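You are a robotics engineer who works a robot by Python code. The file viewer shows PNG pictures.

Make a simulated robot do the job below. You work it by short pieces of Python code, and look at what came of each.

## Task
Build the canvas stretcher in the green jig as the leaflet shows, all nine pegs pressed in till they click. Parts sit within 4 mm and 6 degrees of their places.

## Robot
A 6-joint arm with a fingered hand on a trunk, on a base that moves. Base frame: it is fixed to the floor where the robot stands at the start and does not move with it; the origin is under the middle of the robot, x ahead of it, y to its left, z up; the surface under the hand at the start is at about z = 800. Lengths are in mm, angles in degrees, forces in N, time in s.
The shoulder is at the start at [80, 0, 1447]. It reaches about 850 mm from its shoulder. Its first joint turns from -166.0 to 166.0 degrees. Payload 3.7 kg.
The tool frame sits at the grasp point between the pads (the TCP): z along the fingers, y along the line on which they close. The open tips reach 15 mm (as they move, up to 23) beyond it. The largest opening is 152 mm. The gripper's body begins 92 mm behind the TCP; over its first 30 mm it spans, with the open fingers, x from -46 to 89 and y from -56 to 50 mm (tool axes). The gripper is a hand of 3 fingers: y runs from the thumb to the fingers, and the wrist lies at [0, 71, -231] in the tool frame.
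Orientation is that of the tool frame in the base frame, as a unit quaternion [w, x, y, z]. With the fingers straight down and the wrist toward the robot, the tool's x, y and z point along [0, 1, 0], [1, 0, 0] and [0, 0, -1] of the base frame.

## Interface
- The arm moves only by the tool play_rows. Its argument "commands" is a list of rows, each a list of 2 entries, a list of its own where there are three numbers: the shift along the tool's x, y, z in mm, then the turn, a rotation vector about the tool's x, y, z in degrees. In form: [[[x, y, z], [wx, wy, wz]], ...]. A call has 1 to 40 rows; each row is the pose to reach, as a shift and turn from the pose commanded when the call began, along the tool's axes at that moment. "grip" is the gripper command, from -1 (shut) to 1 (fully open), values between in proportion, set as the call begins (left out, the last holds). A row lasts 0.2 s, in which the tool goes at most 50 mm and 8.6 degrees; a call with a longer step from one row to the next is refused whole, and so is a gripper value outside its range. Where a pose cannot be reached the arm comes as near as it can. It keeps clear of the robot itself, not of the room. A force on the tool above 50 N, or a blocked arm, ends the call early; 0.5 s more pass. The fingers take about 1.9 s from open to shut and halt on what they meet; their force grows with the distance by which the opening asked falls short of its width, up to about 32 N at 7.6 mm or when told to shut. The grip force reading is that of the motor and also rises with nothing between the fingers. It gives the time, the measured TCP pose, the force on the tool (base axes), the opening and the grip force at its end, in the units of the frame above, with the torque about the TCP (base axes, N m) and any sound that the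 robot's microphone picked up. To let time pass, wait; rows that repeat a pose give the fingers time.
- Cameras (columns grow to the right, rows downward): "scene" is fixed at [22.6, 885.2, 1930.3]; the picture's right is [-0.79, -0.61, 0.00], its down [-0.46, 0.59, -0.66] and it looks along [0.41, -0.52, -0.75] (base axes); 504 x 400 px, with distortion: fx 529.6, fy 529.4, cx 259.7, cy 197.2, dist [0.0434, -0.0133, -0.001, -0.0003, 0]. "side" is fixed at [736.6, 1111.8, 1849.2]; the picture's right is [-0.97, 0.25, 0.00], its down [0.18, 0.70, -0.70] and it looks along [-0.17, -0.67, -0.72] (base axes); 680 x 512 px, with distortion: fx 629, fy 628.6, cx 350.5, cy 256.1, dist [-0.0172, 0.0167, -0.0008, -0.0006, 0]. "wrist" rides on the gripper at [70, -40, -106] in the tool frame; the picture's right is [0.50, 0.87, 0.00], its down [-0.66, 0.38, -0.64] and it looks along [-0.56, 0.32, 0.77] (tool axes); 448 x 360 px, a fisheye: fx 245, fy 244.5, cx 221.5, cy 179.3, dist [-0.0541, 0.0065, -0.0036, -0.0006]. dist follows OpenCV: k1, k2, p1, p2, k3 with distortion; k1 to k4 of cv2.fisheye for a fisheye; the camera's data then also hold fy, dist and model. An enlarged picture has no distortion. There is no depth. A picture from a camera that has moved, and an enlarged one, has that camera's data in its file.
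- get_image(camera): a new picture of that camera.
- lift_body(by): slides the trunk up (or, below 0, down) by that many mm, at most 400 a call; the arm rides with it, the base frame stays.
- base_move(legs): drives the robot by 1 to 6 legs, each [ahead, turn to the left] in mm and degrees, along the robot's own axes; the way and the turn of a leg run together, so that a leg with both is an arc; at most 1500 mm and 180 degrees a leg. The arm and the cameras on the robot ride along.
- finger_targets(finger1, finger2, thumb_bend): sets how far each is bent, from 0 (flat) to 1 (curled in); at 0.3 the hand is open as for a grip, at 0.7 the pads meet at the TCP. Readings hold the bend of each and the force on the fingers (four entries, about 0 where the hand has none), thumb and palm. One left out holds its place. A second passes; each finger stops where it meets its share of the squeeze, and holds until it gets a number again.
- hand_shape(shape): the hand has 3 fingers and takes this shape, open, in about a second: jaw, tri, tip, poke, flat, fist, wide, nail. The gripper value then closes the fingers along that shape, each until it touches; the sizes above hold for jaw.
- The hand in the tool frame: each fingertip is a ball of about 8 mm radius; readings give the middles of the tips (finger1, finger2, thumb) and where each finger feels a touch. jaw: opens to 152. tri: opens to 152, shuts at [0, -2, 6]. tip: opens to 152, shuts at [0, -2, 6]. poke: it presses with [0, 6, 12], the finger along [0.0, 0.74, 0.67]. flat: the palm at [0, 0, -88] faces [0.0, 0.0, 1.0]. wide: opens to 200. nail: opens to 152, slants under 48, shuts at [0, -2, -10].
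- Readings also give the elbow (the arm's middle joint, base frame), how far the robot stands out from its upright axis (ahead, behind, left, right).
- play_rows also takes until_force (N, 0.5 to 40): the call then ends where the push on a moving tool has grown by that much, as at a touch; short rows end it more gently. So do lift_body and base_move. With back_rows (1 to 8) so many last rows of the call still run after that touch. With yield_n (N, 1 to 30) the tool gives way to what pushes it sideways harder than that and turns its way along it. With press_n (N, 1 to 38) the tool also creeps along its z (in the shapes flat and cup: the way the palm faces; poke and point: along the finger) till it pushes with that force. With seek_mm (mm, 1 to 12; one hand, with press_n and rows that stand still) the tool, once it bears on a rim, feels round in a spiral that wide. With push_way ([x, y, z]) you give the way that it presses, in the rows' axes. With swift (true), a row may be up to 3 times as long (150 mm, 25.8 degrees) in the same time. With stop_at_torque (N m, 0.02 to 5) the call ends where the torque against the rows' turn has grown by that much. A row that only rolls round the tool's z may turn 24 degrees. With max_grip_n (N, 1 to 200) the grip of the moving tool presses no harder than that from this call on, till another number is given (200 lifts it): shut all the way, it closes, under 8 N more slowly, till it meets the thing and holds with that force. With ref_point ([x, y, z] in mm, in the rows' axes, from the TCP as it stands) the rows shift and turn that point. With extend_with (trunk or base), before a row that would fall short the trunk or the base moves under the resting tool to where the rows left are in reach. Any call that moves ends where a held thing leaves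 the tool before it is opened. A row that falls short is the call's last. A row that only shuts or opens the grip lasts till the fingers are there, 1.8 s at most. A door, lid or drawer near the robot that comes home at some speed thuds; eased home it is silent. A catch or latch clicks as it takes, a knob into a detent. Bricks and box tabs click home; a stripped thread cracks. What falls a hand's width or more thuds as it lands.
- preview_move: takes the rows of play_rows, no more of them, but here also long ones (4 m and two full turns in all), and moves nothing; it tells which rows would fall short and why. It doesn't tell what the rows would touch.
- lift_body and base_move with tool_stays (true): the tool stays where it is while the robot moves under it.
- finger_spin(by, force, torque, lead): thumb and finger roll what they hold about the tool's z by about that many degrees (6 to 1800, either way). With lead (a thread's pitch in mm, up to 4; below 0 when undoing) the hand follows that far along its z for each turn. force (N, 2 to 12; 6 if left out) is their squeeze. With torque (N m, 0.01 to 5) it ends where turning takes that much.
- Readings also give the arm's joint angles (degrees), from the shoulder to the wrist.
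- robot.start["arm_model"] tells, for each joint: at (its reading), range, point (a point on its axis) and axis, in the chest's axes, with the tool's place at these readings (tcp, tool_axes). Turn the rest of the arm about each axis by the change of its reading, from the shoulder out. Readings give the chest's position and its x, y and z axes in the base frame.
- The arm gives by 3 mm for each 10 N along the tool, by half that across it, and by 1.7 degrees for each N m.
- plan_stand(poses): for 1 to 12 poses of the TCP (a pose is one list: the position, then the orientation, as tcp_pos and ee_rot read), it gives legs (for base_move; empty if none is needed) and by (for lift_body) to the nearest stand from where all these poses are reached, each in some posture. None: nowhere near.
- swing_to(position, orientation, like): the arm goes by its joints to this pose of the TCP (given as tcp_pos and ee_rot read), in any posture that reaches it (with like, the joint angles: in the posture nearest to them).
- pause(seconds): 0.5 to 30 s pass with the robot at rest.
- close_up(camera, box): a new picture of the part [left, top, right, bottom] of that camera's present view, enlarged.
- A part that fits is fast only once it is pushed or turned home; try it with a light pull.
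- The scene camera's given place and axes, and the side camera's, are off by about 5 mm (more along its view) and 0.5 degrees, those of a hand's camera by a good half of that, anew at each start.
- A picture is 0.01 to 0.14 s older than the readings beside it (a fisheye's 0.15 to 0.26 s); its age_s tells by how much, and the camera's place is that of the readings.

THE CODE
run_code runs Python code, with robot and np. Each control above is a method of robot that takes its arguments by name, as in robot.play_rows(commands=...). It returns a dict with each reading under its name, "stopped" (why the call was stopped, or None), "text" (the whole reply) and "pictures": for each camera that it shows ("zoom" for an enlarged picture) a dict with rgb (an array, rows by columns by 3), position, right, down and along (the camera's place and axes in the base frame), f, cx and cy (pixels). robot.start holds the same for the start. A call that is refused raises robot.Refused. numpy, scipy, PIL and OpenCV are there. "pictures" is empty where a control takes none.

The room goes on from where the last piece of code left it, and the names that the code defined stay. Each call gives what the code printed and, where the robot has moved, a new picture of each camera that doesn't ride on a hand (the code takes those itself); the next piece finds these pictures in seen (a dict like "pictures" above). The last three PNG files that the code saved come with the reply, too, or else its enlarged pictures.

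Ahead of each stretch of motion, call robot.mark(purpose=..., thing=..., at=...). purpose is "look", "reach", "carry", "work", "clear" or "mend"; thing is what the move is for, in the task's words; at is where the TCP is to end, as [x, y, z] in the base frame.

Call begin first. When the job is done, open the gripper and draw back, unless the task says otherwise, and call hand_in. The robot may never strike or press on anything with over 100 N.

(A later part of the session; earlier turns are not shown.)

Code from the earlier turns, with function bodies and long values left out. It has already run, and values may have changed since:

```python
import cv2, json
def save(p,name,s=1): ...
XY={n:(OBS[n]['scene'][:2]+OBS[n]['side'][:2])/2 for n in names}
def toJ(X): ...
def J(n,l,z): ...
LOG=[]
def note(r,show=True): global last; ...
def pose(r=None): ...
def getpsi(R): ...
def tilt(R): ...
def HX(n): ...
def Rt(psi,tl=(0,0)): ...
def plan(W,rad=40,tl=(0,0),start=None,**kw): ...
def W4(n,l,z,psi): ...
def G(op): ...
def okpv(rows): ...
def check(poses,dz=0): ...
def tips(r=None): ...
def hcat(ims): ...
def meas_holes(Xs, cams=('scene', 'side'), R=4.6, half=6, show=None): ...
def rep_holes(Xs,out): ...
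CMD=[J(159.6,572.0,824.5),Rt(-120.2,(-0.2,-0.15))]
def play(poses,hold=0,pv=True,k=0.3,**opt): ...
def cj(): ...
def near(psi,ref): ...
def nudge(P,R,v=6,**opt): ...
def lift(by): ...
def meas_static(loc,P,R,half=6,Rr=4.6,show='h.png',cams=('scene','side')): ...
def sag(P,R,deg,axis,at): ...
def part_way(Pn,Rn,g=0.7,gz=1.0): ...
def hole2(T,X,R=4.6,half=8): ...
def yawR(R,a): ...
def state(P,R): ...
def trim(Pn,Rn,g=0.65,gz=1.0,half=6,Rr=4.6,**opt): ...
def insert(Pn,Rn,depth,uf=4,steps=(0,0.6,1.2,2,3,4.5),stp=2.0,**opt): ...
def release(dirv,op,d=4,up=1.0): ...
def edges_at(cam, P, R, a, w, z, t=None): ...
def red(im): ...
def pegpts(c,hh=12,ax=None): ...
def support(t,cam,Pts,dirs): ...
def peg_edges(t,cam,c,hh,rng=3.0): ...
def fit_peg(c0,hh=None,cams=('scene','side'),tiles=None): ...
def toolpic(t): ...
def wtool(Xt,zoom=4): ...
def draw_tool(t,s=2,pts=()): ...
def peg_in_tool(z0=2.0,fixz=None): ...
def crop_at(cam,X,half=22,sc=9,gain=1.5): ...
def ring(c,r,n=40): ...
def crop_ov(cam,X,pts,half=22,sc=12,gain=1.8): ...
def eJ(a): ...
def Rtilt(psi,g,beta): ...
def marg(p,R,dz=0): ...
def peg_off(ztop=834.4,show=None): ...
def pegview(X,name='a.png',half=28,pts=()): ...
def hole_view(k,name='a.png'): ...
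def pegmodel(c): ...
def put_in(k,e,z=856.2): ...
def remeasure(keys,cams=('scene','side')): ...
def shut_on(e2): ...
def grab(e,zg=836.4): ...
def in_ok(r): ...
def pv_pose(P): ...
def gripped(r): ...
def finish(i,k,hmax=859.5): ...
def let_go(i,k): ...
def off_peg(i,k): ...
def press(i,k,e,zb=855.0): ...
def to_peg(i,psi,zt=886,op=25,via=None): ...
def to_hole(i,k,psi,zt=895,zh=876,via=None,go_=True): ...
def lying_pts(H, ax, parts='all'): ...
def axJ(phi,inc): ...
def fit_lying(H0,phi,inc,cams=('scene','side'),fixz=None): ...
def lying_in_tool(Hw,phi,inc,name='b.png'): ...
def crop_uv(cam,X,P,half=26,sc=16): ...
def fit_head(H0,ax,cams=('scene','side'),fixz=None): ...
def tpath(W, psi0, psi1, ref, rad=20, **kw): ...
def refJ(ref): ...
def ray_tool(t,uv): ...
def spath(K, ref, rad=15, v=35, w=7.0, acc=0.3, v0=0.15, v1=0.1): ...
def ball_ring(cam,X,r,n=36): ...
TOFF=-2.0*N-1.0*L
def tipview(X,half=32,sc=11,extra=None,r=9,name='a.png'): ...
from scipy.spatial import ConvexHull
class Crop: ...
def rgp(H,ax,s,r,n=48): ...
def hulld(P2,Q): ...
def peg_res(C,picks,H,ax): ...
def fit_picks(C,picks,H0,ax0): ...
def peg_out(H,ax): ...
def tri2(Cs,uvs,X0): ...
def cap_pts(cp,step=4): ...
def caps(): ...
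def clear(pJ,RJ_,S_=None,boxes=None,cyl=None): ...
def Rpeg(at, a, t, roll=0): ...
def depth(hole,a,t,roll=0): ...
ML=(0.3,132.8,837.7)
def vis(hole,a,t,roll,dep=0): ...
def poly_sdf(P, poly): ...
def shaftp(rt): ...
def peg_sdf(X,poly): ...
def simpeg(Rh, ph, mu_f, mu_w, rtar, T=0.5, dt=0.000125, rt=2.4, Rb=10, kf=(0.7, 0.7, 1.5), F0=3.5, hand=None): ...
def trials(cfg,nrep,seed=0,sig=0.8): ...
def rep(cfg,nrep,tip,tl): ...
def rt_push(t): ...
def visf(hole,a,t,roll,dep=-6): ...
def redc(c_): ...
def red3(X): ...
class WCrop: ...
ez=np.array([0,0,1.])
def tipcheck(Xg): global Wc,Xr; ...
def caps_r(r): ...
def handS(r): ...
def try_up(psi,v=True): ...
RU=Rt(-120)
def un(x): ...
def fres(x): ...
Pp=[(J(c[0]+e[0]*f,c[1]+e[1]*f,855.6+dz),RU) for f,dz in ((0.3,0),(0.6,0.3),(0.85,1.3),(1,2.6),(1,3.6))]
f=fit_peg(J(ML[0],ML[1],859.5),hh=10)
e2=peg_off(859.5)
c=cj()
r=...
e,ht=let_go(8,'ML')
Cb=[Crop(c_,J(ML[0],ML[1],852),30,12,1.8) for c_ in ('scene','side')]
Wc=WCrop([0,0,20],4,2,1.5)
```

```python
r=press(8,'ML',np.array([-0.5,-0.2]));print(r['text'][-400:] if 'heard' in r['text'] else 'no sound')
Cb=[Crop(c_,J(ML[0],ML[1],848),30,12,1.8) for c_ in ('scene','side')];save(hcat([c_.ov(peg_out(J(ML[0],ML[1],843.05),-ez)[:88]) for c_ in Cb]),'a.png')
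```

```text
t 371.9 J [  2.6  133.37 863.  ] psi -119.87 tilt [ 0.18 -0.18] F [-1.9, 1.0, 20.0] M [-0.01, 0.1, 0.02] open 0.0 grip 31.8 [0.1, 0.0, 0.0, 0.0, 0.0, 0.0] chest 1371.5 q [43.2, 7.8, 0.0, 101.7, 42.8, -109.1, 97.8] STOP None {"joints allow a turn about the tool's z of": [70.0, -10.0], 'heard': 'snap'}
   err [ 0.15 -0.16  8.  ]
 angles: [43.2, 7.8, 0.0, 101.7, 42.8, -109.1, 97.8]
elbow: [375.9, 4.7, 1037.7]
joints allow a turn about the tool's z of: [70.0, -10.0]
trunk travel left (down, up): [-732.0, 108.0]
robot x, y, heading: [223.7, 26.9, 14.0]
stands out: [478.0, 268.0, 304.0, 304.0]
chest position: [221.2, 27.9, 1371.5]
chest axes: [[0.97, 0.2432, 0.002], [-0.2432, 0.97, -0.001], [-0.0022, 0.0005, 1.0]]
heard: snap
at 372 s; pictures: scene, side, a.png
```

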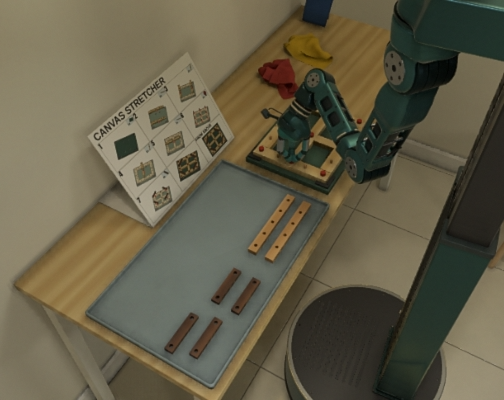

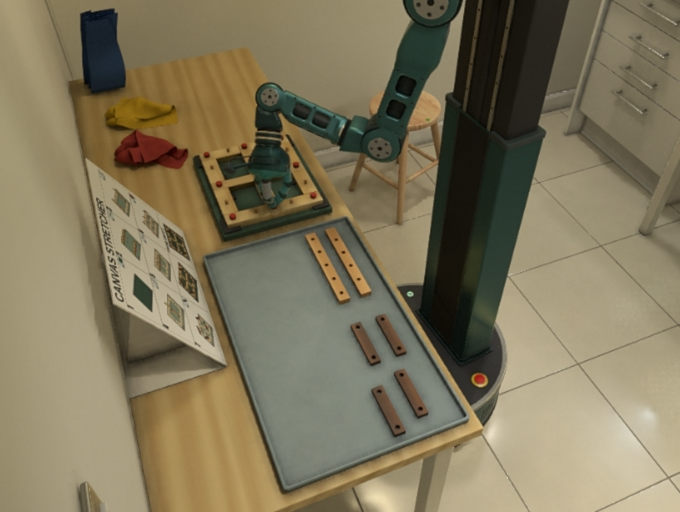

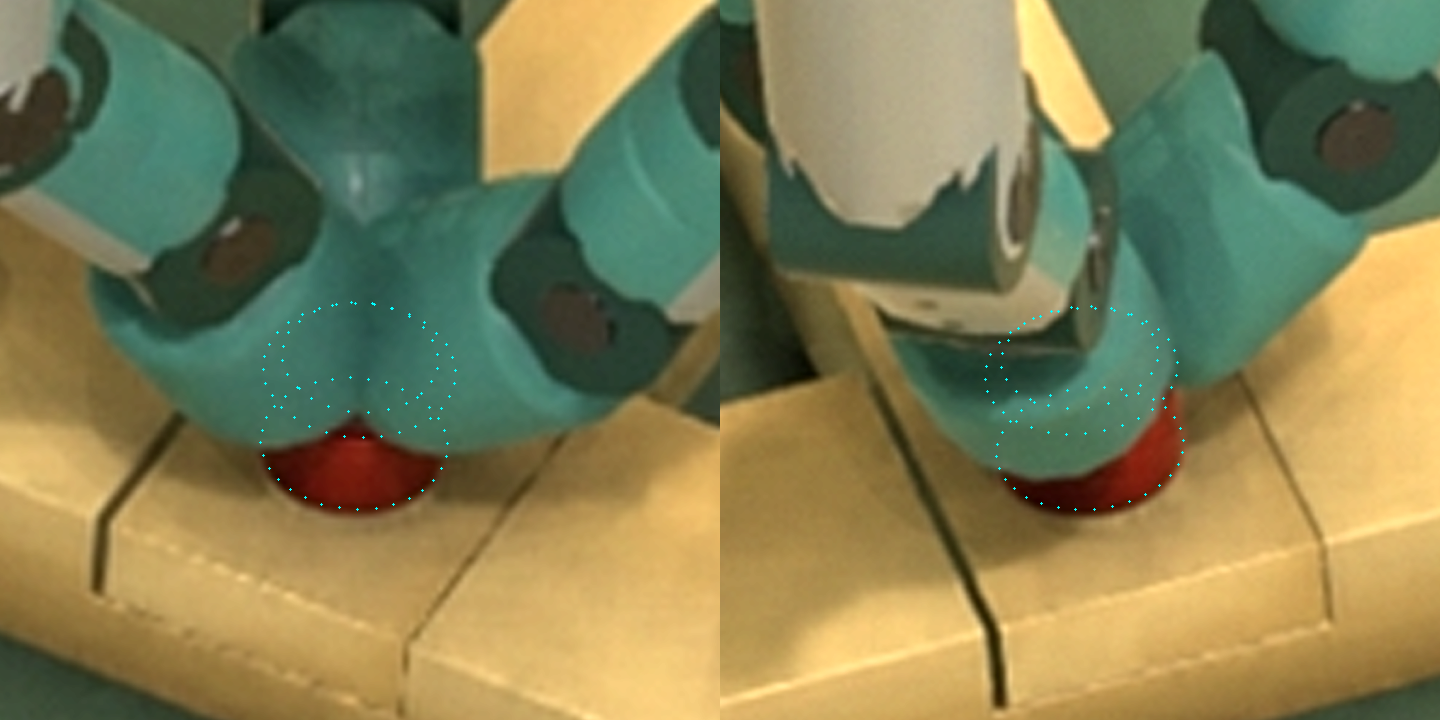

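```python
for r_ in LOG:
    if 60<r_['time']<145:
        p_,Rr_=pose(r_);print(r_['time'],toJ(p_).round(1),round(getpsi(Rr_)),tilt(Rr_).round(1),r_['shape'],r_['bend'],np.array(r_['finger forces'])[[0,1,4]],r_['opening'],r_['contact_force'],round(r_['chest position'][2]),r_['robot x, y, heading'])
```

```text
61.9 [ 23.7 322.  850.4] -120 [0. 0.] jaw [0.5, 0.5, 0.5] [0.  0.1 0. ] 75.8 [-1.0, -1.0, 0.0] 1467 [223.8, 26.9, 14.0]
62.8 [ 24.1 321.7 850.5] -120 [ 0.1 -0. ] fingers [0.5, 0.54, 0.5] [0.  0.1 0. ] 65.2 [-0.2, 0.4, 0.9] 1467 [223.8, 26.9, 14.0]
64.3 [ 27.3 325.6 824.5] -120 [ 0.1 -0. ] fingers [0.5, 0.54, 0.5] [0.  0.  0.1] 65.2 [-0.3, 0.2, 0.4] 1467 [223.8, 26.9, 14.0]
65.3 [ 27.2 325.5 826. ] -120 [ 0.1 -0. ] fingers [0.5, 0.6, 0.5] [3.8 8.8 3.9] 66.9 [-1.7, -0.1, 2.6] 1468 [223.7, 26.9, 14.0]
69.9 [ -19.6 -135.5  851.2] 150 [-0.  -0.3] fingers [0.5, 0.6, 0.5] [3.8 7.8 4. ] 66.7 [0.0, -0.4, -0.6] 1468 [223.7, 26.9, 14.0]
70.7 [ -19.7 -135.1  851.3] 150 [-0.  -0.3] fingers [0.5, 0.6, 0.5] [3.8 7.9 4. ] 66.7 [0.1, 0.8, -0.2] 1468 [223.8, 26.9, 14.0]
71.2 [ -19.5 -134.6  851.4] 150 [ 0.1 -0.1] fingers [0.5, 0.6, 0.5] [3.8 7.8 4.1] 66.7 [-0.3, -0.2, -1.1] 1468 [223.8, 26.9, 14.0]
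73.6 [ -18.8 -132.7  843.6] 150 [ 0.4 -0.7] fingers [0.49, 0.61, 0.5] [3.8 7.7 3.9] 67.2 [-0.2, -0.6, -0.4] 1468 [223.8, 26.9, 14.0]
75.1 [ -20.4 -132.1  841.3] 150 [ 0.4 -0.7] fingers [0.49, 0.61, 0.5] [3.6 8.4 3.8] 67.4 [-0.2, 0.5, 4.2] 1468 [223.8, 26.9, 14.0]
76.1 [ -20.4 -132.   840.4] 150 [ 0.3 -0.5] fingers [0.49, 0.61, 0.5] [3.6 7.9 3.9] 67.5 [-0.3, 0.1, -0.7] 1468 [223.8, 26.9, 14.0]
77.1 [ -20.6 -132.2  839.7] 150 [ 0.4 -0.5] fingers [0.49, 0.61, 0.5] [ 5.1 12.4  4.1] 68.0 [1.7, -0.4, 4.0] 1469 [223.8, 26.9, 14.0]
77.7 [ -20.5 -130.7  839.3] 150 [ 0.2 -0.4] fingers [0.49, 0.61, 0.5] [4.2 7.7 4.5] 68.0 [1.3, -0.3, -0.5] 1467 [223.8, 26.9, 14.0]
79.7 [ -19.8 -134.   841.2] 150 [ 0.4 -0.7] jaw [0.48, 0.49, 0.48] [0. 0. 0.] 82.9 [-0.4, 0.3, 0.2] 1467 [223.8, 26.9, 14.0]
85.1 [ 81.8 366.1 846.6] -60 [-0.4  0. ] jaw [0.5, 0.5, 0.5] [0.1 0.  0.1] 76.1 [0.0, -0.4, 0.7] 1467 [223.7, 26.9, 14.0]
86.0 [ 81.5 366.1 846.6] -60 [-0.4  0. ] fingers [0.56, 0.5, 0.5] [0.1 0.  0. ] 56.0 [-0.9, 1.3, 0.2] 1467 [223.8, 26.9, 14.0]
87.1 [ 80.8 364.9 826.7] -60 [-0.4  0. ] fingers [0.56, 0.5, 0.5] [0.  0.1 0.1] 56.0 [-0.7, 0.8, 0.1] 1467 [223.8, 26.9, 14.0]
88.2 [ 82.7 365.3 826.5] -60 [-0.2 -0.3] fingers [0.6, 0.5, 0.49] [8.1 3.3 3.7] 48.4 [2.3, 0.0, 2.5] 1467 [223.8, 26.9, 14.0]
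92.5 [ 21.  134.8 854.5] -150 [0.3 0.3] fingers [0.6, 0.5, 0.5] [7.  3.4 3.6] 48.2 [0.2, 0.3, -0.6] 1467 [223.8, 26.9, 14.0]
93.3 [ 20.5 136.6 853.3] -150 [0.2 0.7] fingers [0.6, 0.5, 0.5] [6.9 3.5 3.5] 48.2 [0.2, 0.0, -0.2] 1467 [223.8, 26.9, 14.0]
96.2 [ 18.9 136.4 840.9] -150 [-0.2  0.5] fingers [0.6, 0.49, 0.5] [7.8 3.7 4. ] 48.2 [1.0, 0.4, 1.7] 1468 [223.8, 26.9, 14.0]
98.3 [ 19.1 139.3 843.4] -150 [-0.2  0.5] jaw [0.48, 0.48, 0.49] [0. 0. 0.] 81.9 [-0.4, 0.1, -0.2] 1468 [223.8, 26.9, 14.0]
100.9 [154.2 325.3 899. ] -120 [-0.1  0. ] jaw [0.49, 0.49, 0.49] [0.1 0.  0.1] 79.7 [0.6, 0.0, 0.3] 1468 [223.7, 26.9, 14.0]
102.0 [154.6 324.8 848.9] -120 [-0.1  0. ] jaw [0.49, 0.49, 0.49] [0. 0. 0.] 79.7 [-0.1, 0.6, 0.3] 1418 [223.8, 26.9, 14.0]
103.2 [154.  325.3 825.3] -120 [ 0.  -0.3] jaw [0.51, 0.51, 0.51] [0.1 0.  0.1] 71.6 [-0.8, 0.5, 0.1] 1418 [223.8, 26.9, 14.0]
104.5 [153.9 325.3 825.8] -120 [ 0.1 -0.3] fingers [0.5, 0.64, 0.51] [3.9 8.2 3.8] 63.8 [-0.7, 0.6, 0.9] 1418 [223.7, 26.9, 14.0]
109.0 [-20.1  -1.5 856.9] 150 [ 0.1 -0.2] fingers [0.5, 0.64, 0.5] [4.1 7.9 3.8] 64.5 [0.1, -0.1, 2.2] 1418 [223.8, 26.9, 14.0]
110.2 [-18.1   4.1 860.7] 150 [ 0.2 -0.3] fingers [0.5, 0.64, 0.5] [3.9 7.8 3.9] 64.5 [-0.3, -0.4, -0.5] 1418 [223.8, 26.9, 14.0]
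111.1 [-19.7   5.9 856.3] 150 [ 4.  -2.2] fingers [0.5, 0.64, 0.5] [3.8 7.8 3.9] 64.5 [0.1, 0.2, -0.5] 1418 [223.8, 26.9, 14.0]
111.9 [-20.    2.9 854. ] 150 [ 3.9 -2.3] fingers [0.5, 0.64, 0.5] [3.8 7.8 4. ] 64.5 [0.3, 0.8, -0.2] 1418 [223.8, 26.9, 14.0]
113.9 [-19.1   1.9 850.9] 150 [ 4.1 -2.4] fingers [0.5, 0.64, 0.5] [3.9 8.  4.1] 64.5 [-0.2, 0.5, -0.8] 1418 [223.8, 26.9, 14.0]
115.9 [-20.8   4.5 843.9] 150 [ 4.  -2.2] fingers [0.5, 0.64, 0.5] [4.  7.9 4.2] 64.6 [0.4, -1.1, 0.5] 1418 [223.8, 26.9, 14.0]
118.0 [-2.110e+01 -1.000e-01  8.449e+02] 150 [ 4.  -2.2] jaw [0.49, 0.5, 0.49] [0.  0.  0.1] 78.0 [-1.6, 0.0, 0.2] 1418 [223.8, 26.9, 14.0]
122.3 [ 87.8 570.8 866.1] -121 [-0.1 -0.1] jaw [0.49, 0.5, 0.49] [0.1 0.1 0.1] 77.9 [0.6, -0.7, -0.2] 1418 [223.7, 26.9, 14.0]
123.2 [ 88.2 570.6 845.5] -121 [-0.2 -0.3] jaw [0.49, 0.5, 0.49] [0.  0.  0.1] 77.9 [-0.9, -0.6, -0.7] 1400 [223.8, 26.9, 14.0]
124.7 [ 91.4 569.  823.8] -121 [0.2 0.2] jaw [0.56, 0.56, 0.56] [0.  0.1 0. ] 52.1 [-0.7, -0.3, 0.0] 1400 [223.8, 26.9, 14.0]
125.8 [ 91.1 568.7 824.6] -121 [0.2 0.2] fingers [0.56, 0.61, 0.56] [3.9 8.3 3.8] 45.9 [-0.1, 0.1, 2.0] 1400 [223.7, 26.9, 14.0]
131.6 [  6.2 -61.4 862.4] -120 [1.  3.7] fingers [0.56, 0.62, 0.56] [3.8 7.4 3.8] 45.9 [-0.6, 0.9, -0.9] 1400 [223.8, 26.9, 14.0]
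132.3 [  4.5 -62.1 859.9] -120 [1.  3.6] fingers [0.56, 0.62, 0.56] [3.7 7.4 3.8] 45.9 [0.2, 0.0, -0.9] 1400 [223.8, 26.9, 14.0]
133.7 [  3.3 -63.4 854. ] -120 [0.7 3.4] fingers [0.56, 0.62, 0.56] [4.9 9.1 5. ] 46.1 [1.5, 1.1, 5.3] 1400 [223.8, 26.9, 14.0]
134.6 [  2.3 -62.  854.1] -120 [0.6 3.4] fingers [0.56, 0.62, 0.56] [3.8 7.5 3.8] 46.1 [-0.2, 0.0, 0.0] 1399 [223.7, 26.9, 14.0]
136.5 [  3.2 -61.9 843.7] -120 [0.6 3.4] fingers [0.56, 0.62, 0.56] [3.7 7.6 4.1] 46.1 [0.2, -0.3, -0.2] 1400 [223.8, 26.9, 14.0]
137.8 [  2.7 -63.3 838.9] -120 [0.5 1.7] fingers [0.56, 0.62, 0.56] [3.2 8.  3.7] 46.0 [-0.9, 0.0, 1.2] 1400 [223.7, 26.9, 14.0]
138.8 [  4.9 -63.3 838.4] -120 [0.5 1.7] fingers [0.56, 0.52, 0.56] [0.6 0.1 0.8] 44.3 [0.9, 0.2, 1.0] 1400 [223.8, 26.9, 14.0]
139.8 [  6.6 -61.5 839.8] -120 [0.5 1.7] fingers [0.56, 0.52, 0.56] [0. 0. 0.] 43.5 [-0.5, -0.1, 0.2] 1400 [223.7, 26.9, 14.0]
141.1 [  7.9 -61.9 865.8] -120 [0.5 1.7] fingers [0.56, 0.52, 0.56] [0.  0.1 0.1] 43.5 [-0.2, -0.2, 0.9] 1400 [223.8, 26.9, 14.0]
143.8 [-52.9 254.6 884.8] -140 [-0.3  0.2] jaw [0.63, 0.63, 0.62] [0.1 0.  0. ] 30.2 [0.1, 0.3, -0.8] 1400 [223.7, 26.9, 14.0]
144.7 [-53.2 254.1 855.7] -140 [-0.2  0.3] jaw [0.63, 0.63, 0.62] [0. 0. 0.] 30.2 [0.1, -0.1, -0.7] 1371 [223.8, 26.9, 14.0]
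at 372 s; pictures: none, as the robot has not moved
```

```python
BR={}
Xs=[np.r_[XY[b+s_],816.4] for b in ('B1','B2','B3','B4') for s_ in 'ab'];out=meas_holes(Xs,R=4.8,show='h.png');Y=rep_holes(Xs,out)
hs=[1280,1330,1371,1400,1430,1460,1478];c0=last['chest position'][2]
print('heights',hs)
for b,(n_,l_) in dict(B1=(-29,730),B2=(-51,573),B3=(-84,712),B4=(-107,573)).items():
    for psi in (0,-60,-120): print(b,psi,[min(check([(J(n_,l_,z),Rt(psi)) for z in (822,880)],h-c0)) for h in hs])
for k_,(n_,l_),pss in (('FL',(73.5,103.5),(-195,-135,-75)),('FR',(73.5,-103.5),(-105,-165,-225)),('NR',(-73.5,-103.5),(-135,-195,-255)),('NL',(-73.5,103.5),(-105,-165,-225))):
    for psi in pss: print(k_,psi,[min(check([(J(n_,l_,z),Rt(psi)) for z in (853,885)],h-c0)) for h in hs])
```

```text
pred [-29.1 770.4 816.4]  scene [-29.13 770.38] side [-29.12 770.37]  TRI [-29.13 770.38 816.39]
  pred [-29.1 689.8 816.4]  scene [-29.14 689.92] side [-29.03 689.83]  TRI [-29.07 689.82 816.28]
  pred [-51.1 613.3 816.4]  scene [-51.2  613.38] side [-51.01 613.11]  TRI [-51.08 613.15 816.22]
  pred [-51.  532.6 816.4]  scene [-50.94 532.53] side [-51.04 532.49]  TRI [-50.99 532.61 816.55]
  pred [-84.4 752.6 816.4]  scene [-84.5  752.54] side [-84.3  752.59]  TRI [-84.4  752.44 816.1 ]
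  pred [-84.3 672.  816.4]  scene [-84.45 671.99] side [-84.38 671.92]  TRI [-84.41 671.92 816.33]
  pred [-107.1  613.3  816.4]  scene [-107.11  613.19] side [-107.14  613.11]  TRI [-107.12  613.19  816.47]
  pred [-107.1  532.7  816.4]  scene [-107.09  532.48] side [-107.07  532.57]  TRI [-107.09  532.5   816.36]
heights [1280, 1330, 1371, 1400, 1430, 1460, 1478]
B1 0 [-99, -99, -99, -99, -99, -99, -99]
B1 -60 [20.5, 16.7, 6.2, -99, -99, -99, -99]
B1 -120 [-6.4, -6.3, -6.1, -5.9, -5.7, -99, -99]
B2 0 [-29.0, -22.3, -15.8, -10.8, -5.0, 1.4, -99]
B2 -60 [0.8, 8.1, 14.4, 19.0, 23.9, 26.8, 20.1]
B2 -120 [1.5, 3.1, 4.4, 5.4, 6.5, 7.8, 8.7]
B3 0 [-10.4, -2.7, -99, -99, -99, -99, -99]
B3 -60 [16.6, 24.1, 25.9, 17.3, 8.0, -99, -99]
B3 -120 [-5.2, -4.9, -4.5, -4.2, -3.9, -3.5, -3.1]
B4 0 [-28.6, -22.3, -16.2, -11.4, -6.2, -0.5, 3.2]
B4 -60 [1.4, 9.3, 16.0, 20.8, 25.8, 30.9, 33.4]
B4 -120 [-4.5, -3.9, -3.3, -2.9, -2.5, -2.0, -1.7]
FL -195 [0.3, 1.6, 2.7, 3.6, 4.6, 5.7, 6.5]
FL -135 [3.1, 10.2, 16.4, 21.0, 26.0, 29.4, 23.1]
FL -75 [-26.3, -19.5, -13.0, -7.8, -1.8, 3.9, -99]
FR -105 [-99, -99, -99, -99, -99, -99, -99]
FR -165 [21.3, 22.1, 12.5, 5.1, -99, -99, -99]
FR -225 [-7.9, -7.9, -7.9, -7.9, -7.9, -7.9, -99]
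NR -135 [-10.7, -4.2, 1.8, 6.6, 12.1, 3.4, -99]
NR -195 [16.4, 24.8, 31.8, 37.0, 39.9, 29.8, 23.5]
NR -255 [6.9, 9.1, 11.0, 12.4, 14.1, 16.0, 17.4]
NL -105 [-27.2, -21.1, -15.2, -10.7, -5.8, -0.7, 2.5]
NL -165 [1.8, 11.6, 19.4, 24.7, 30.1, 35.4, 38.6]
NL -225 [-0.7, 1.0, 2.3, 3.2, 4.1, 5.2, 5.9]
at 372 s; pictures: h.png
```

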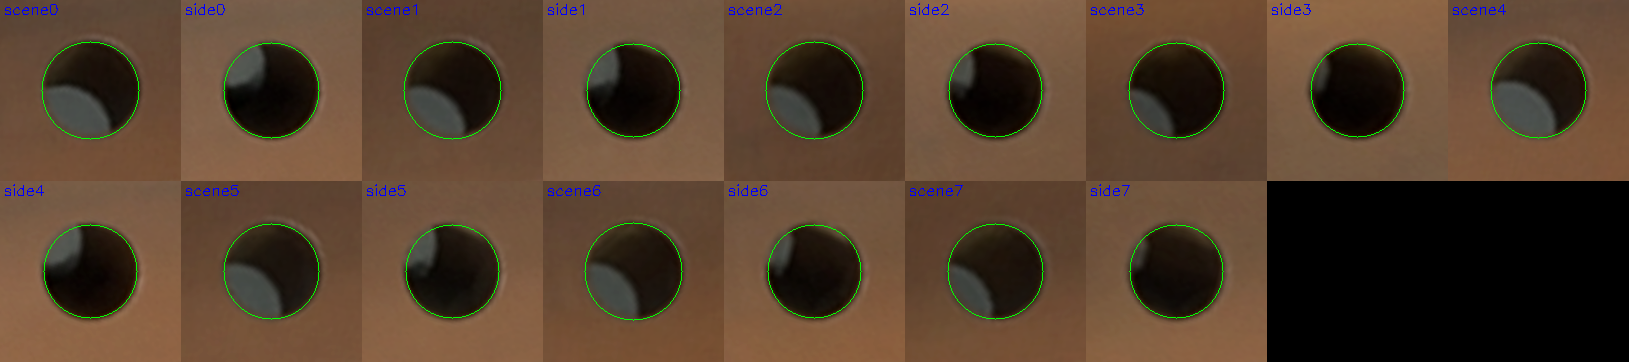

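```python
print([(j['range']) for j in robot.start['arm_model']['joints']] if 'joints' in robot.start['arm_model'] else robot.start['arm_model'])
ims=[]
for cam in ('scene','side'):
    c_=Crop(cam,J(-105,573,812),70,5.4,1.8);pts=[J(n_,l_,z_) for n_,z_ in ((-130,806),(-140,806),(-150,817),(-160,817)) for l_ in np.arange(520,630,6)]
    box=[J(-107.1+a_,572.9+b_,z_) for a_ in (-11,11) for b_ in np.linspace(-51.5,51.5,18) for z_ in (816.4,)]+[J(-107.1+a_,572.9+51.5,805.4) for a_ in np.linspace(-11,11,6)]
    ims.append(c_.ov(np.array(pts+box)))
save(hcat(ims),'a.png')
```

```text
{'at': [14.33, 48.89, 0.0, 27.52, -10.12, -115.17, -15.41], 'range': [[-164.0, 164.0], [-66.0, 124.0], [0.0, 0.0], [2.0, 147.0], [-164.0, 164.0], [-115.0, 55.0], [-172.0, 172.0]], 'point': [[79.9, 0.1, 98.3], [79.9, 0.1, 0.1], [154.7, -19.0, -67.3], [351.4, -69.3, -197.9], [422.3, -87.4, -251.7], [589.9, -130.2, -293.5], [544.9, -130.2, -347.1]], 'axis': [[0.0, 0.0, -1.0], [-0.2475, -0.9689, 0.0], [0.0, 0.0, 0.0], [-0.2475, -0.9689, 0.0], [0.9417, -0.2406, -0.235], [-0.2036, -0.964, 0.1708], [-0.6427, 0.0, -0.7661]], 'slides': [False, False, False, False, False, False, False], 'tcp': [519.2, -130.2, -524.1], 'tool_axes': [[0.0, 1.0, 0.0], [1.0, 0.0, 0.0001], [0.0001, 0.0, -1.0]]}
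at 372 s; pictures: a.png
```

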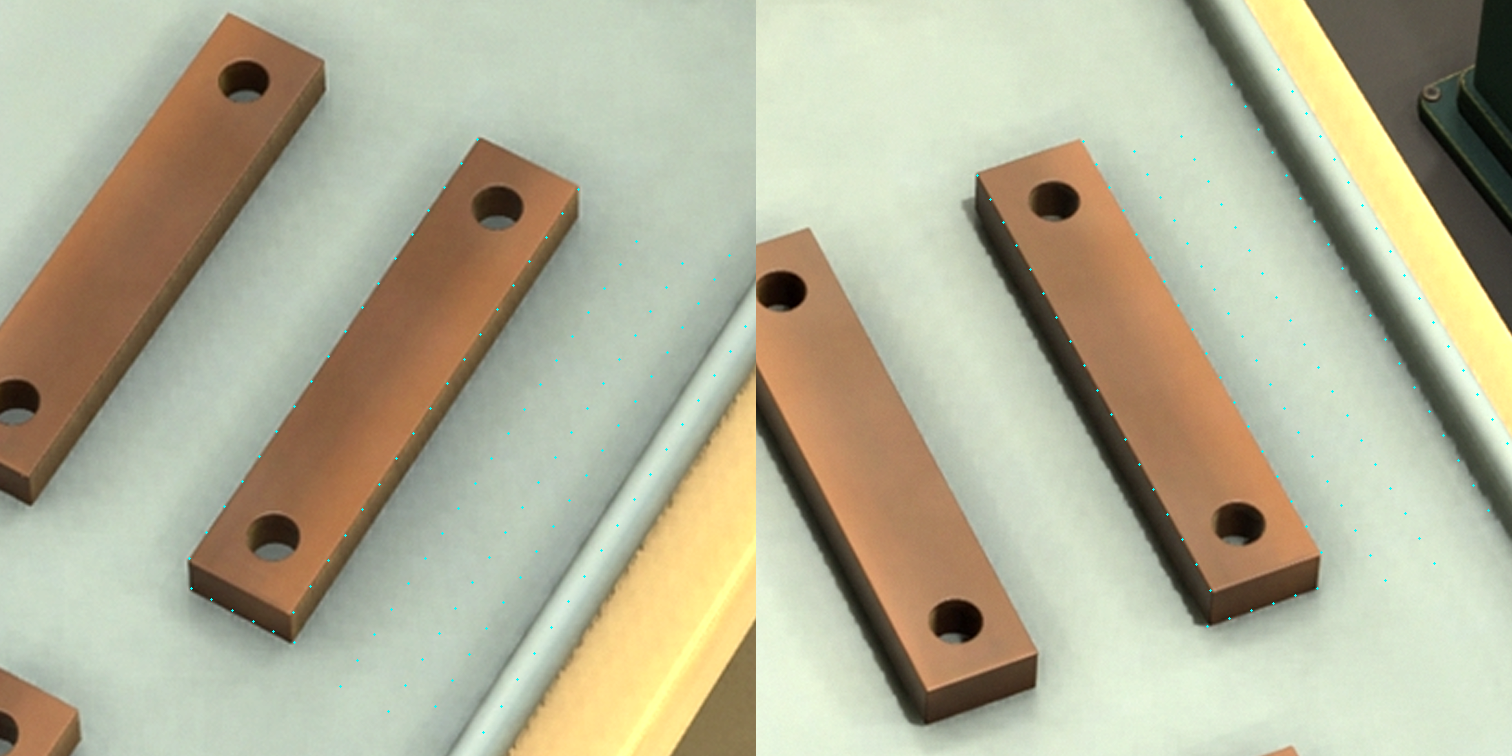

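```python
BC=dict(B1=(-29.1,730.1),B2=(-51.05,572.9),B3=(-84.4,712.2),B4=(-107.1,572.9))
def pick_xy(b,saz,off=7.5): return np.array(BC[b])-off*np.array([np.cos(np.radians(saz)),np.sin(np.radians(saz))])+[2,1]
def brace_reach(b,psi,saz,via,zh=836,dry=False,**kw):
    n_,l_=pick_xy(b,saz);W=[W4(*v_) for v_ in via]+[W4(n_,l_,872,psi),W4(n_,l_,zh,psi)]
    rows,Pp=plan(W,35,(0,0),start=tuple(CMD),**kw);m=check(Pp);print(len(Pp),'min margin',min(m),m[-1])
    if dry: print(m,okpv(rows));return Pp
    robot.mark(purpose='reach',thing='brown brace',at=Pp[-1][0].round(1).tolist())
    return play(Pp,grip=G(45),max_grip_n=200)
sv=[CMD[0].copy(),CMD[1].copy()];c=cj();print(c)
CMD[0]=J(c[0],c[1],880)
Pp=brace_reach('B2',-120,180,[(c[0]+4,c[1]+30,886,-124),(0,330,880,-128)],dry=True) if False else None
n_,l_=pick_xy('B2',180);W=[W4(c[0]+4,c[1]+40,882,-122),W4(0,340,878,-122),W4(n_,l_,868,-120),W4(n_,l_,836,-120)]
rows,Pq=plan(W,35,(0,0),start=tuple(CMD));CMD[0],CMD[1]=sv
print(check(Pq));print(pv_pose([(J(c[0],c[1],880),CMD[1])]+Pq))
```

```text
[   2.45073777  133.5230993   855.         -120.        ]
[4.4, 6.6, 10.0, 14.0, 18.5, 23.0, 27.3, 29.1, 24.1, 17.7, 11.8, 7.7, 6.9, 7.2]
(True, 'every row is in reach\nfingertips at the last pose, as now bent (base frame): [[524.0, 374.0, 831.0], [515.0, 378.0, 830.0], [523.0, 384.0, 830.0]]')
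at 372 s; pictures: scene, side
```

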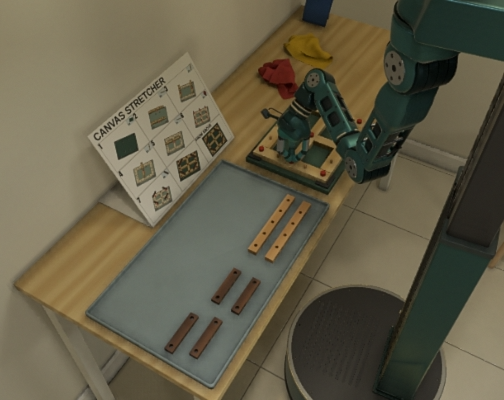

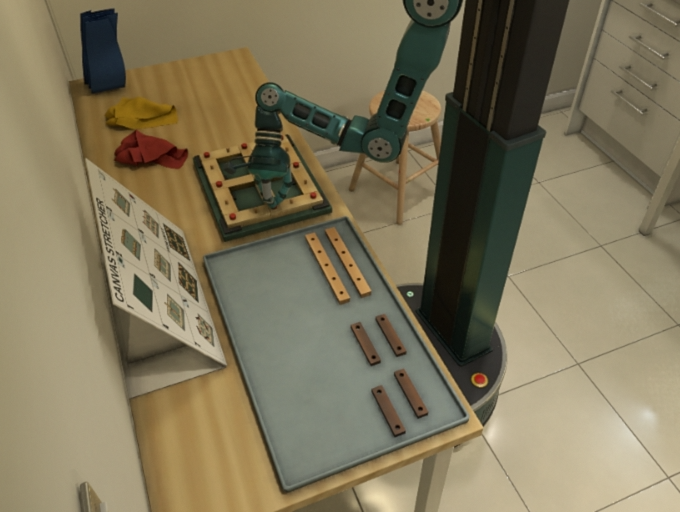

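```python
off_peg(8,'ML')
c=cj();r=brace_reach('B2',-120,180,[(c[0]+4,c[1]+40,882,-122),(0,340,878,-122)])
def brace_pts(P,R,n=14):
    e=np.linspace(-51.5,51.5,n*2);w_=np.linspace(-11,11,7)
    pts=[[x,y,0] for x in e for y in (-11,11)]+[[x,y,z] for x in (-51.5,51.5) for y in w_ for z in (0,-11)]+[[x+4.8*np.cos(t),4.8*np.sin(t),0] for x in (-40.3,40.3) for t in np.linspace(0,6.28,16)]
    return P+np.array(pts)@R.T
def Rbar(az): return np.c_[eJ(az),eJ(az+90),ez]
print(r['fingertips'],toJ(tips()+TOFF).round(1))
tipview(J(*BC['B2'],825),half=60,sc=6,r=9)
f=fit_peg(J(ML[0],ML[1],848.3),hh=10);print(toJ(f[0]),f[2:])
Wc=WCrop([0,0,15],2,2,1.3);p,R_=pose();save(Wc.ov((brace_pts(J(*BC['B2'],816.4),Rbar(90))-p-TOFF)@R_),'b.png')
```

```text
t 373.0 J [  3.56 133.74 880.6 ] psi -120.01 tilt [ 0.33 -0.11] F [-0.3, 0.6, 0.3] M [0.0, 0.02, -0.01] open 0.0 grip 32.6 [0.0, 0.0, 0.1, 0.0, 0.1, 0.0] chest 1370.9 q [43.1, 8.6, 0.0, 104.9, 43.8, -112.1, 100.8] STOP None {"joints allow a turn about the tool's z of": [70.0, 0.0]}
   err [1.11 0.22 0.6 ]
14 min margin 4.1 6.4
t 376.2 J [-40.   573.73 834.4 ] psi -120.01 tilt [-0.04 -0.11] F [0.1, -0.2, 0.3] M [0.02, -0.01, -0.01] open 45.2 grip 0.0 [0.1, 0.0, 0.0, 0.0, 0.0, 0.0] chest 1370.9 q [-40.1, 5.3, 0.0, 98.9, 9.6, -65.2, 165.3] STOP None {"joints allow a turn about the tool's z of": [0.0, -100.0]}
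   err [ 1.55 -0.17 -1.6 ]
[[26.3, 14.9, 6.2], [-27.0, 15.2, 5.4], [0.1, -31.3, 5.6]] [[-26.7 546.7 828.2]
 [-73.  573.1 828.9]
 [-26.3 599.8 828.8]]
[3.33271009e-01 1.32833457e+02 8.47978412e+02] (0.08742107207569431, ['scene', 'side'])
at 376 s; pictures: scene, side, a.png, b.png
```

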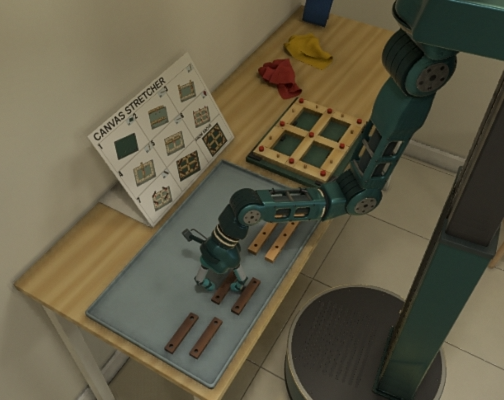

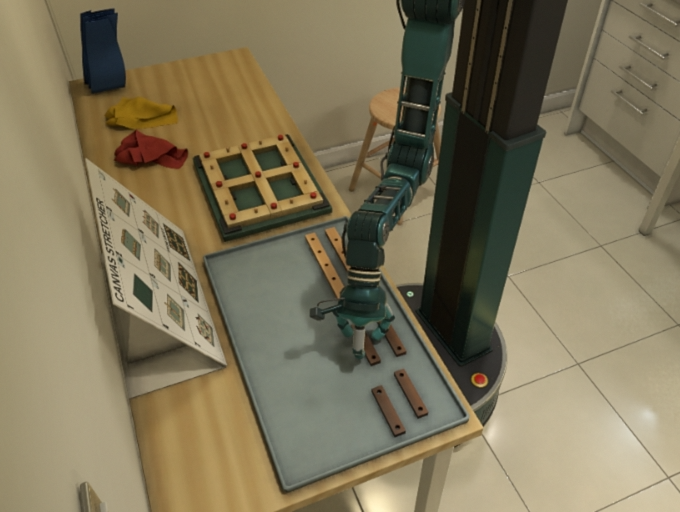

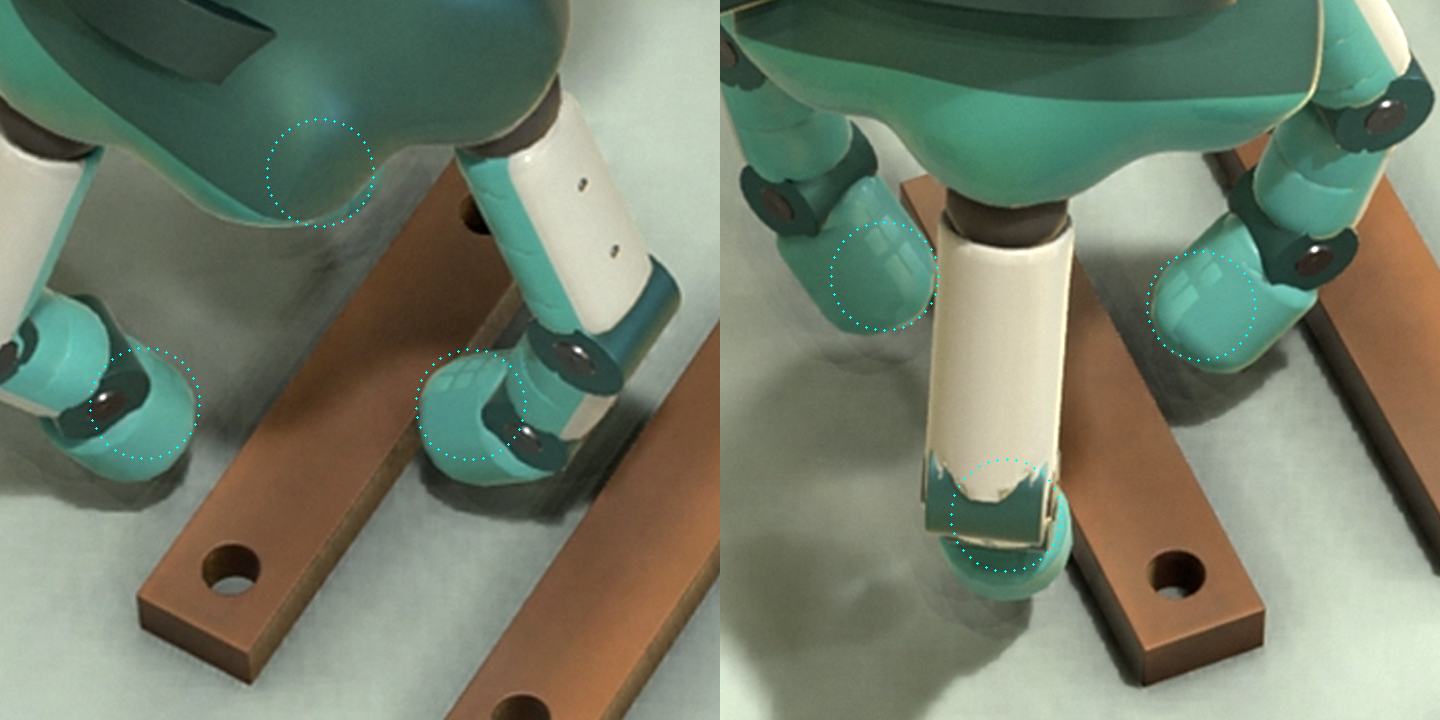

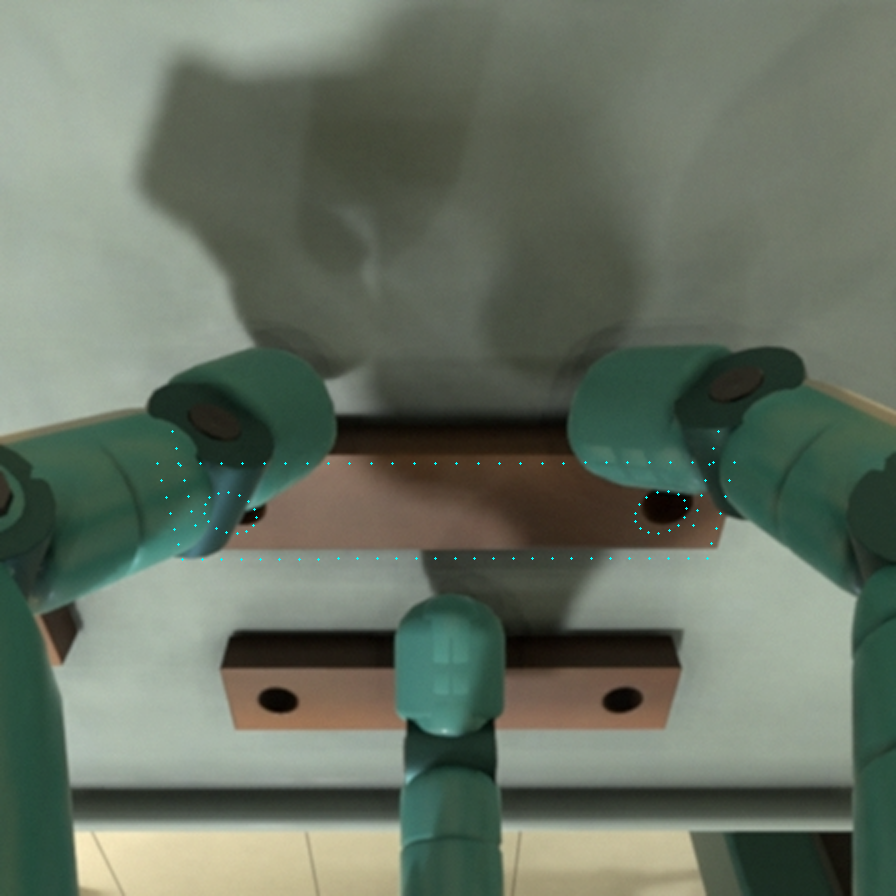

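```python
DW={'FRa':(102.3,-75),'FRb':(45,-131),'FLa':(102.3,75),'FLb':(45,132.6),'NRa':(-101.5,-75),'NRb':(-45,-131),'NLa':(-101.5,75),'NLb':(-45,132.6)}
def dowel_pts(n_,l_,zt=850): 
    X=J(n_,l_,0);return np.vstack([rgp(X,ez,837.7,4,32),rgp(X,ez,zt-2.5,4,32),rgp(X,ez,zt,2.7,24)])
def fit_dowel(k_,show):
    n_,l_=DW[k_];Cs=[Crop(c_,J(n_,l_,844),13,8,1.5) for c_ in ('scene','side')];Gs=[]
    for c_ in Cs:
        f=cv2.GaussianBlur(c_.im.astype(np.float32),(0,0),1.5);f=np.log(f+20);Gs.append((cv2.Sobel(f,cv2.CV_32F,1,0),cv2.Sobel(f,cv2.CV_32F,0,1)))
    def outline(c_,x):
        P2=c_.px(dowel_pts(n_+x[0],l_+x[1],850+x[2]));V=P2[ConvexHull(P2).vertices];V=np.vstack([V,V[:1]]);s_=np.r_[0,np.cumsum(np.linalg.norm(np.diff(V,axis=0),axis=1))]
        t=np.linspace(0,s_[-1],80,endpoint=False);Q=np.c_[np.interp(t,s_,V[:,0]),np.interp(t,s_,V[:,1])];T_=np.roll(Q,-1,0)-np.roll(Q,1,0);T_/=np.linalg.norm(T_,axis=1)[:,None];return Q,np.c_[T_[:,1],-T_[:,0]]
    O=[outline(c_,[0,0,0]) for c_ in Cs];Jm=[(c_.px(np.array([J(n_+1,l_,844),J(n_,l_+1,844)]))-c_.px(J(n_,l_,844))) for c_ in Cs]
    g=np.arange(-3,3.01,0.1);sc_=np.zeros((2,len(g),len(g)))
    for k2,((Q,Nn),Jq,(gx,gy)) in enumerate(zip(O,Jm,Gs)):
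        sh=g[:,None,None]*Jq[0]+g[None,:,None]*Jq[1];XY_=(Q[None,None]+sh[:,:,None]).reshape(-1,80,2).astype(np.float32)
        a_=cv2.remap(gx,XY_[...,0],XY_[...,1],cv2.INTER_LINEAR)*Nn[:,0,None]+cv2.remap(gy,XY_[...,0],XY_[...,1],cv2.INTER_LINEAR)*Nn[:,1,None]
        sc_[k2]=np.sqrt(np.linalg.norm(a_,axis=-1)).mean(1).reshape(len(g),len(g))
    best=[np.array(np.unravel_index(m.argmax(),m.shape)) for m in (sc_[0],sc_[1],sc_.sum(0))];e=[g[b_] for b_ in best]
    print(k_,[ (np.array(DW[k_])+x).round(1).tolist() for x in e])
    for c_ in Cs:
        im=c_.im.copy()
        for q in outline(c_,np.r_[e[2],0])[0][::2]: cv2.circle(im,(int(round(q[0])),int(round(q[1]))),1,(0,0,255),-1)
        show.append(im)
    return tuple((np.array(DW[k_])+e[2]).round(2).tolist())
show=[];DM={k_:fit_dowel(k_,show) for k_ in DW}
save(np.vstack([np.hstack(show[:8]),np.hstack(show[8:])]),'a.png')
for k_ in ('FR','FL','NR','NL'):
    a_,b_=np.array(DM[k_+'a']),np.array(DM[k_+'b']);print(k_,(a_+b_)/2,np.linalg.norm(a_-b_).round(2),np.degrees(np.arctan2(*(b_-a_)[::-1])).round(2))
```

```text
FRa [[102.4, -74.3], [102.4, -74.7], [102.4, -74.3]]
FRb [[45.2, -131.0], [45.0, -130.8], [45.1, -130.9]]
FLa [[102.4, 76.0], [102.4, 75.4], [102.4, 75.9]]
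FLb [[45.4, 132.9], [45.3, 132.4], [45.4, 132.6]]
NRa [[-101.8, -74.3], [-102.0, -74.8], [-101.8, -74.4]]
NRb [[-44.7, -131.0], [-45.0, -131.2], [-44.8, -130.9]]
NLa [[-101.3, 75.4], [-101.5, 75.4], [-101.4, 75.5]]
NLb [[-44.7, 133.1], [-44.7, 132.6], [-44.6, 132.9]]
FR [  73.75 -102.6 ] 80.54 -135.35
FL [ 73.9  104.25] 80.4 135.15
NR [ -73.3  -102.65] 80.26 -44.75
NL [-73.  104.2] 80.75 45.3
at 376 s; pictures: a.png
```

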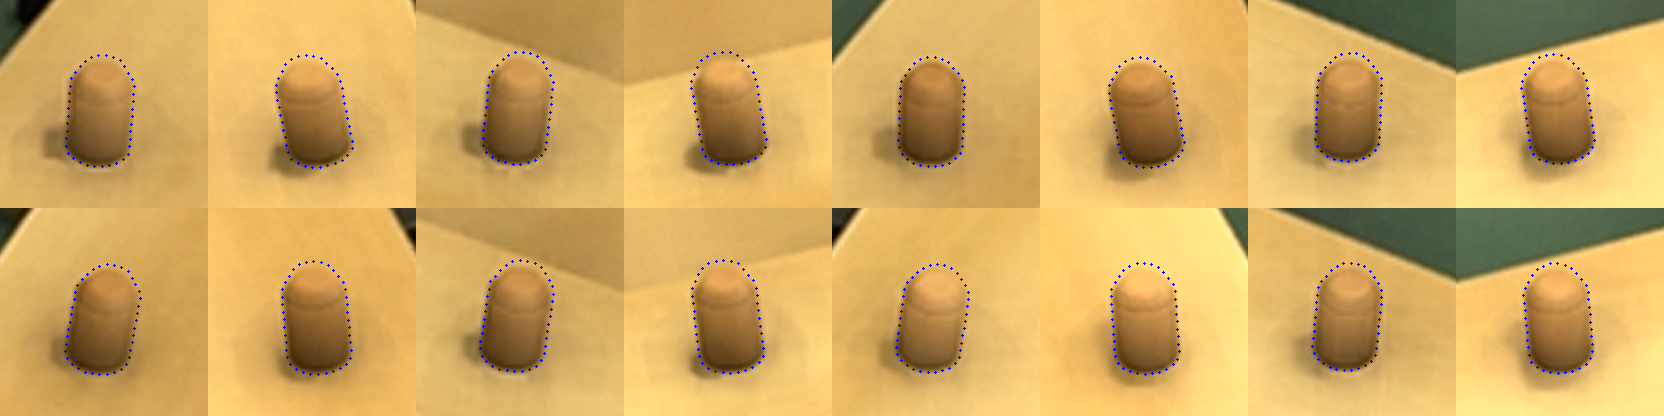

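```python
def brace_grab(b,saz,fing,e=(0,0),zg=821.8,sq=0.69):
    c=cj();n_,l_=pick_xy(b,saz)+e;R=CMD[1].copy()
    Pp=[(J(c[0]+(n_-c[0])*f,c[1]+(l_-c[1])*f,z),R) for f,z in ((0.7,833),(1,829),(1,825.5),(1,823.3),(1,zg))]
    robot.mark(purpose='reach',thing='brown brace',at=Pp[-1][0].round(1).tolist())
    r=play(Pp,until_force=3)
    if r['tcp_pos'][2]>825: print('HIGH');return r
    r=note(robot.finger_targets(**{fing:sq}));print(r['bend'],r['fingertips'],r.get('touch'));return r
r=brace_grab('B2',180,'finger2')
LOCB=[[-40.3,0,0],[40.3,0,0]]
def bview(P,R,half=62,sc=5.8,extra=None):
    pts=brace_pts(P,R) if extra is None else np.vstack([brace_pts(P,R),extra])
    save(hcat([Crop(c_,P,half,sc,1.7).ov(pts) for c_ in ('scene','side')]),'a.png')
    Wc=WCrop([0,0,10],2,2,1.3);p,R_=pose();save(Wc.ov((pts-CMD[0]-TOFF)@CMD[1])[200:750],'b.png',1.5)
Pb=J(BC['B2'][0]+3,BC['B2'][1],816.4);bview(Pb,Rbar(90))
```

```text
t 377.4 J [-42.35 574.25 822.4 ] psi -120.01 tilt [ 0.18 -0.18] F [-0.8, -0.3, 1.1] M [-0.06, -0.01, 0.0] open 44.9 grip 0.1 [0.7, 0.2, 0.0, 0.0, 0.0, 0.0] chest 1370.9 q [-40.3, 4.9, 0.0, 96.7, 9.7, -62.5, 165.0] STOP None {'touch': [[25.1, 16.1, 15.7], None, None], "joints allow a turn about the tool's z of": [0.0, -100.0]}
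   err [-0.8   0.35  0.6 ]
t 378.6 J [-43.72 574.54 826.2 ] psi -120.01 tilt [0.26 0.4 ] F [-4.8, -0.4, 12.4] M [-0.08, 0.31, -0.02] open 39.5 grip 9.7 [2.0, 15.7, 0.0, 0.0, 2.3, 0.1] chest 1371.2 q [-40.1, 5.0, 0.0, 97.4, 10.2, -63.7, 165.1] STOP None {'mean force': [-2.78, -0.69, 7.46], 'touch': [[21.4, 19.1, 7.2], [-15.0, 10.0, 18.0], [-6.2, -28.0, 6.5]]}
[0.58, 0.62, 0.58] [[26.8, 15.9, 5.5], [-15.3, 8.8, 11.2], [0.1, -31.3, 5.6]] [[21.4, 19.1, 7.2], [-15.0, 10.0, 18.0], [-6.2, -28.0, 6.5]]
at 379 s; pictures: scene, side, a.png, b.png
```

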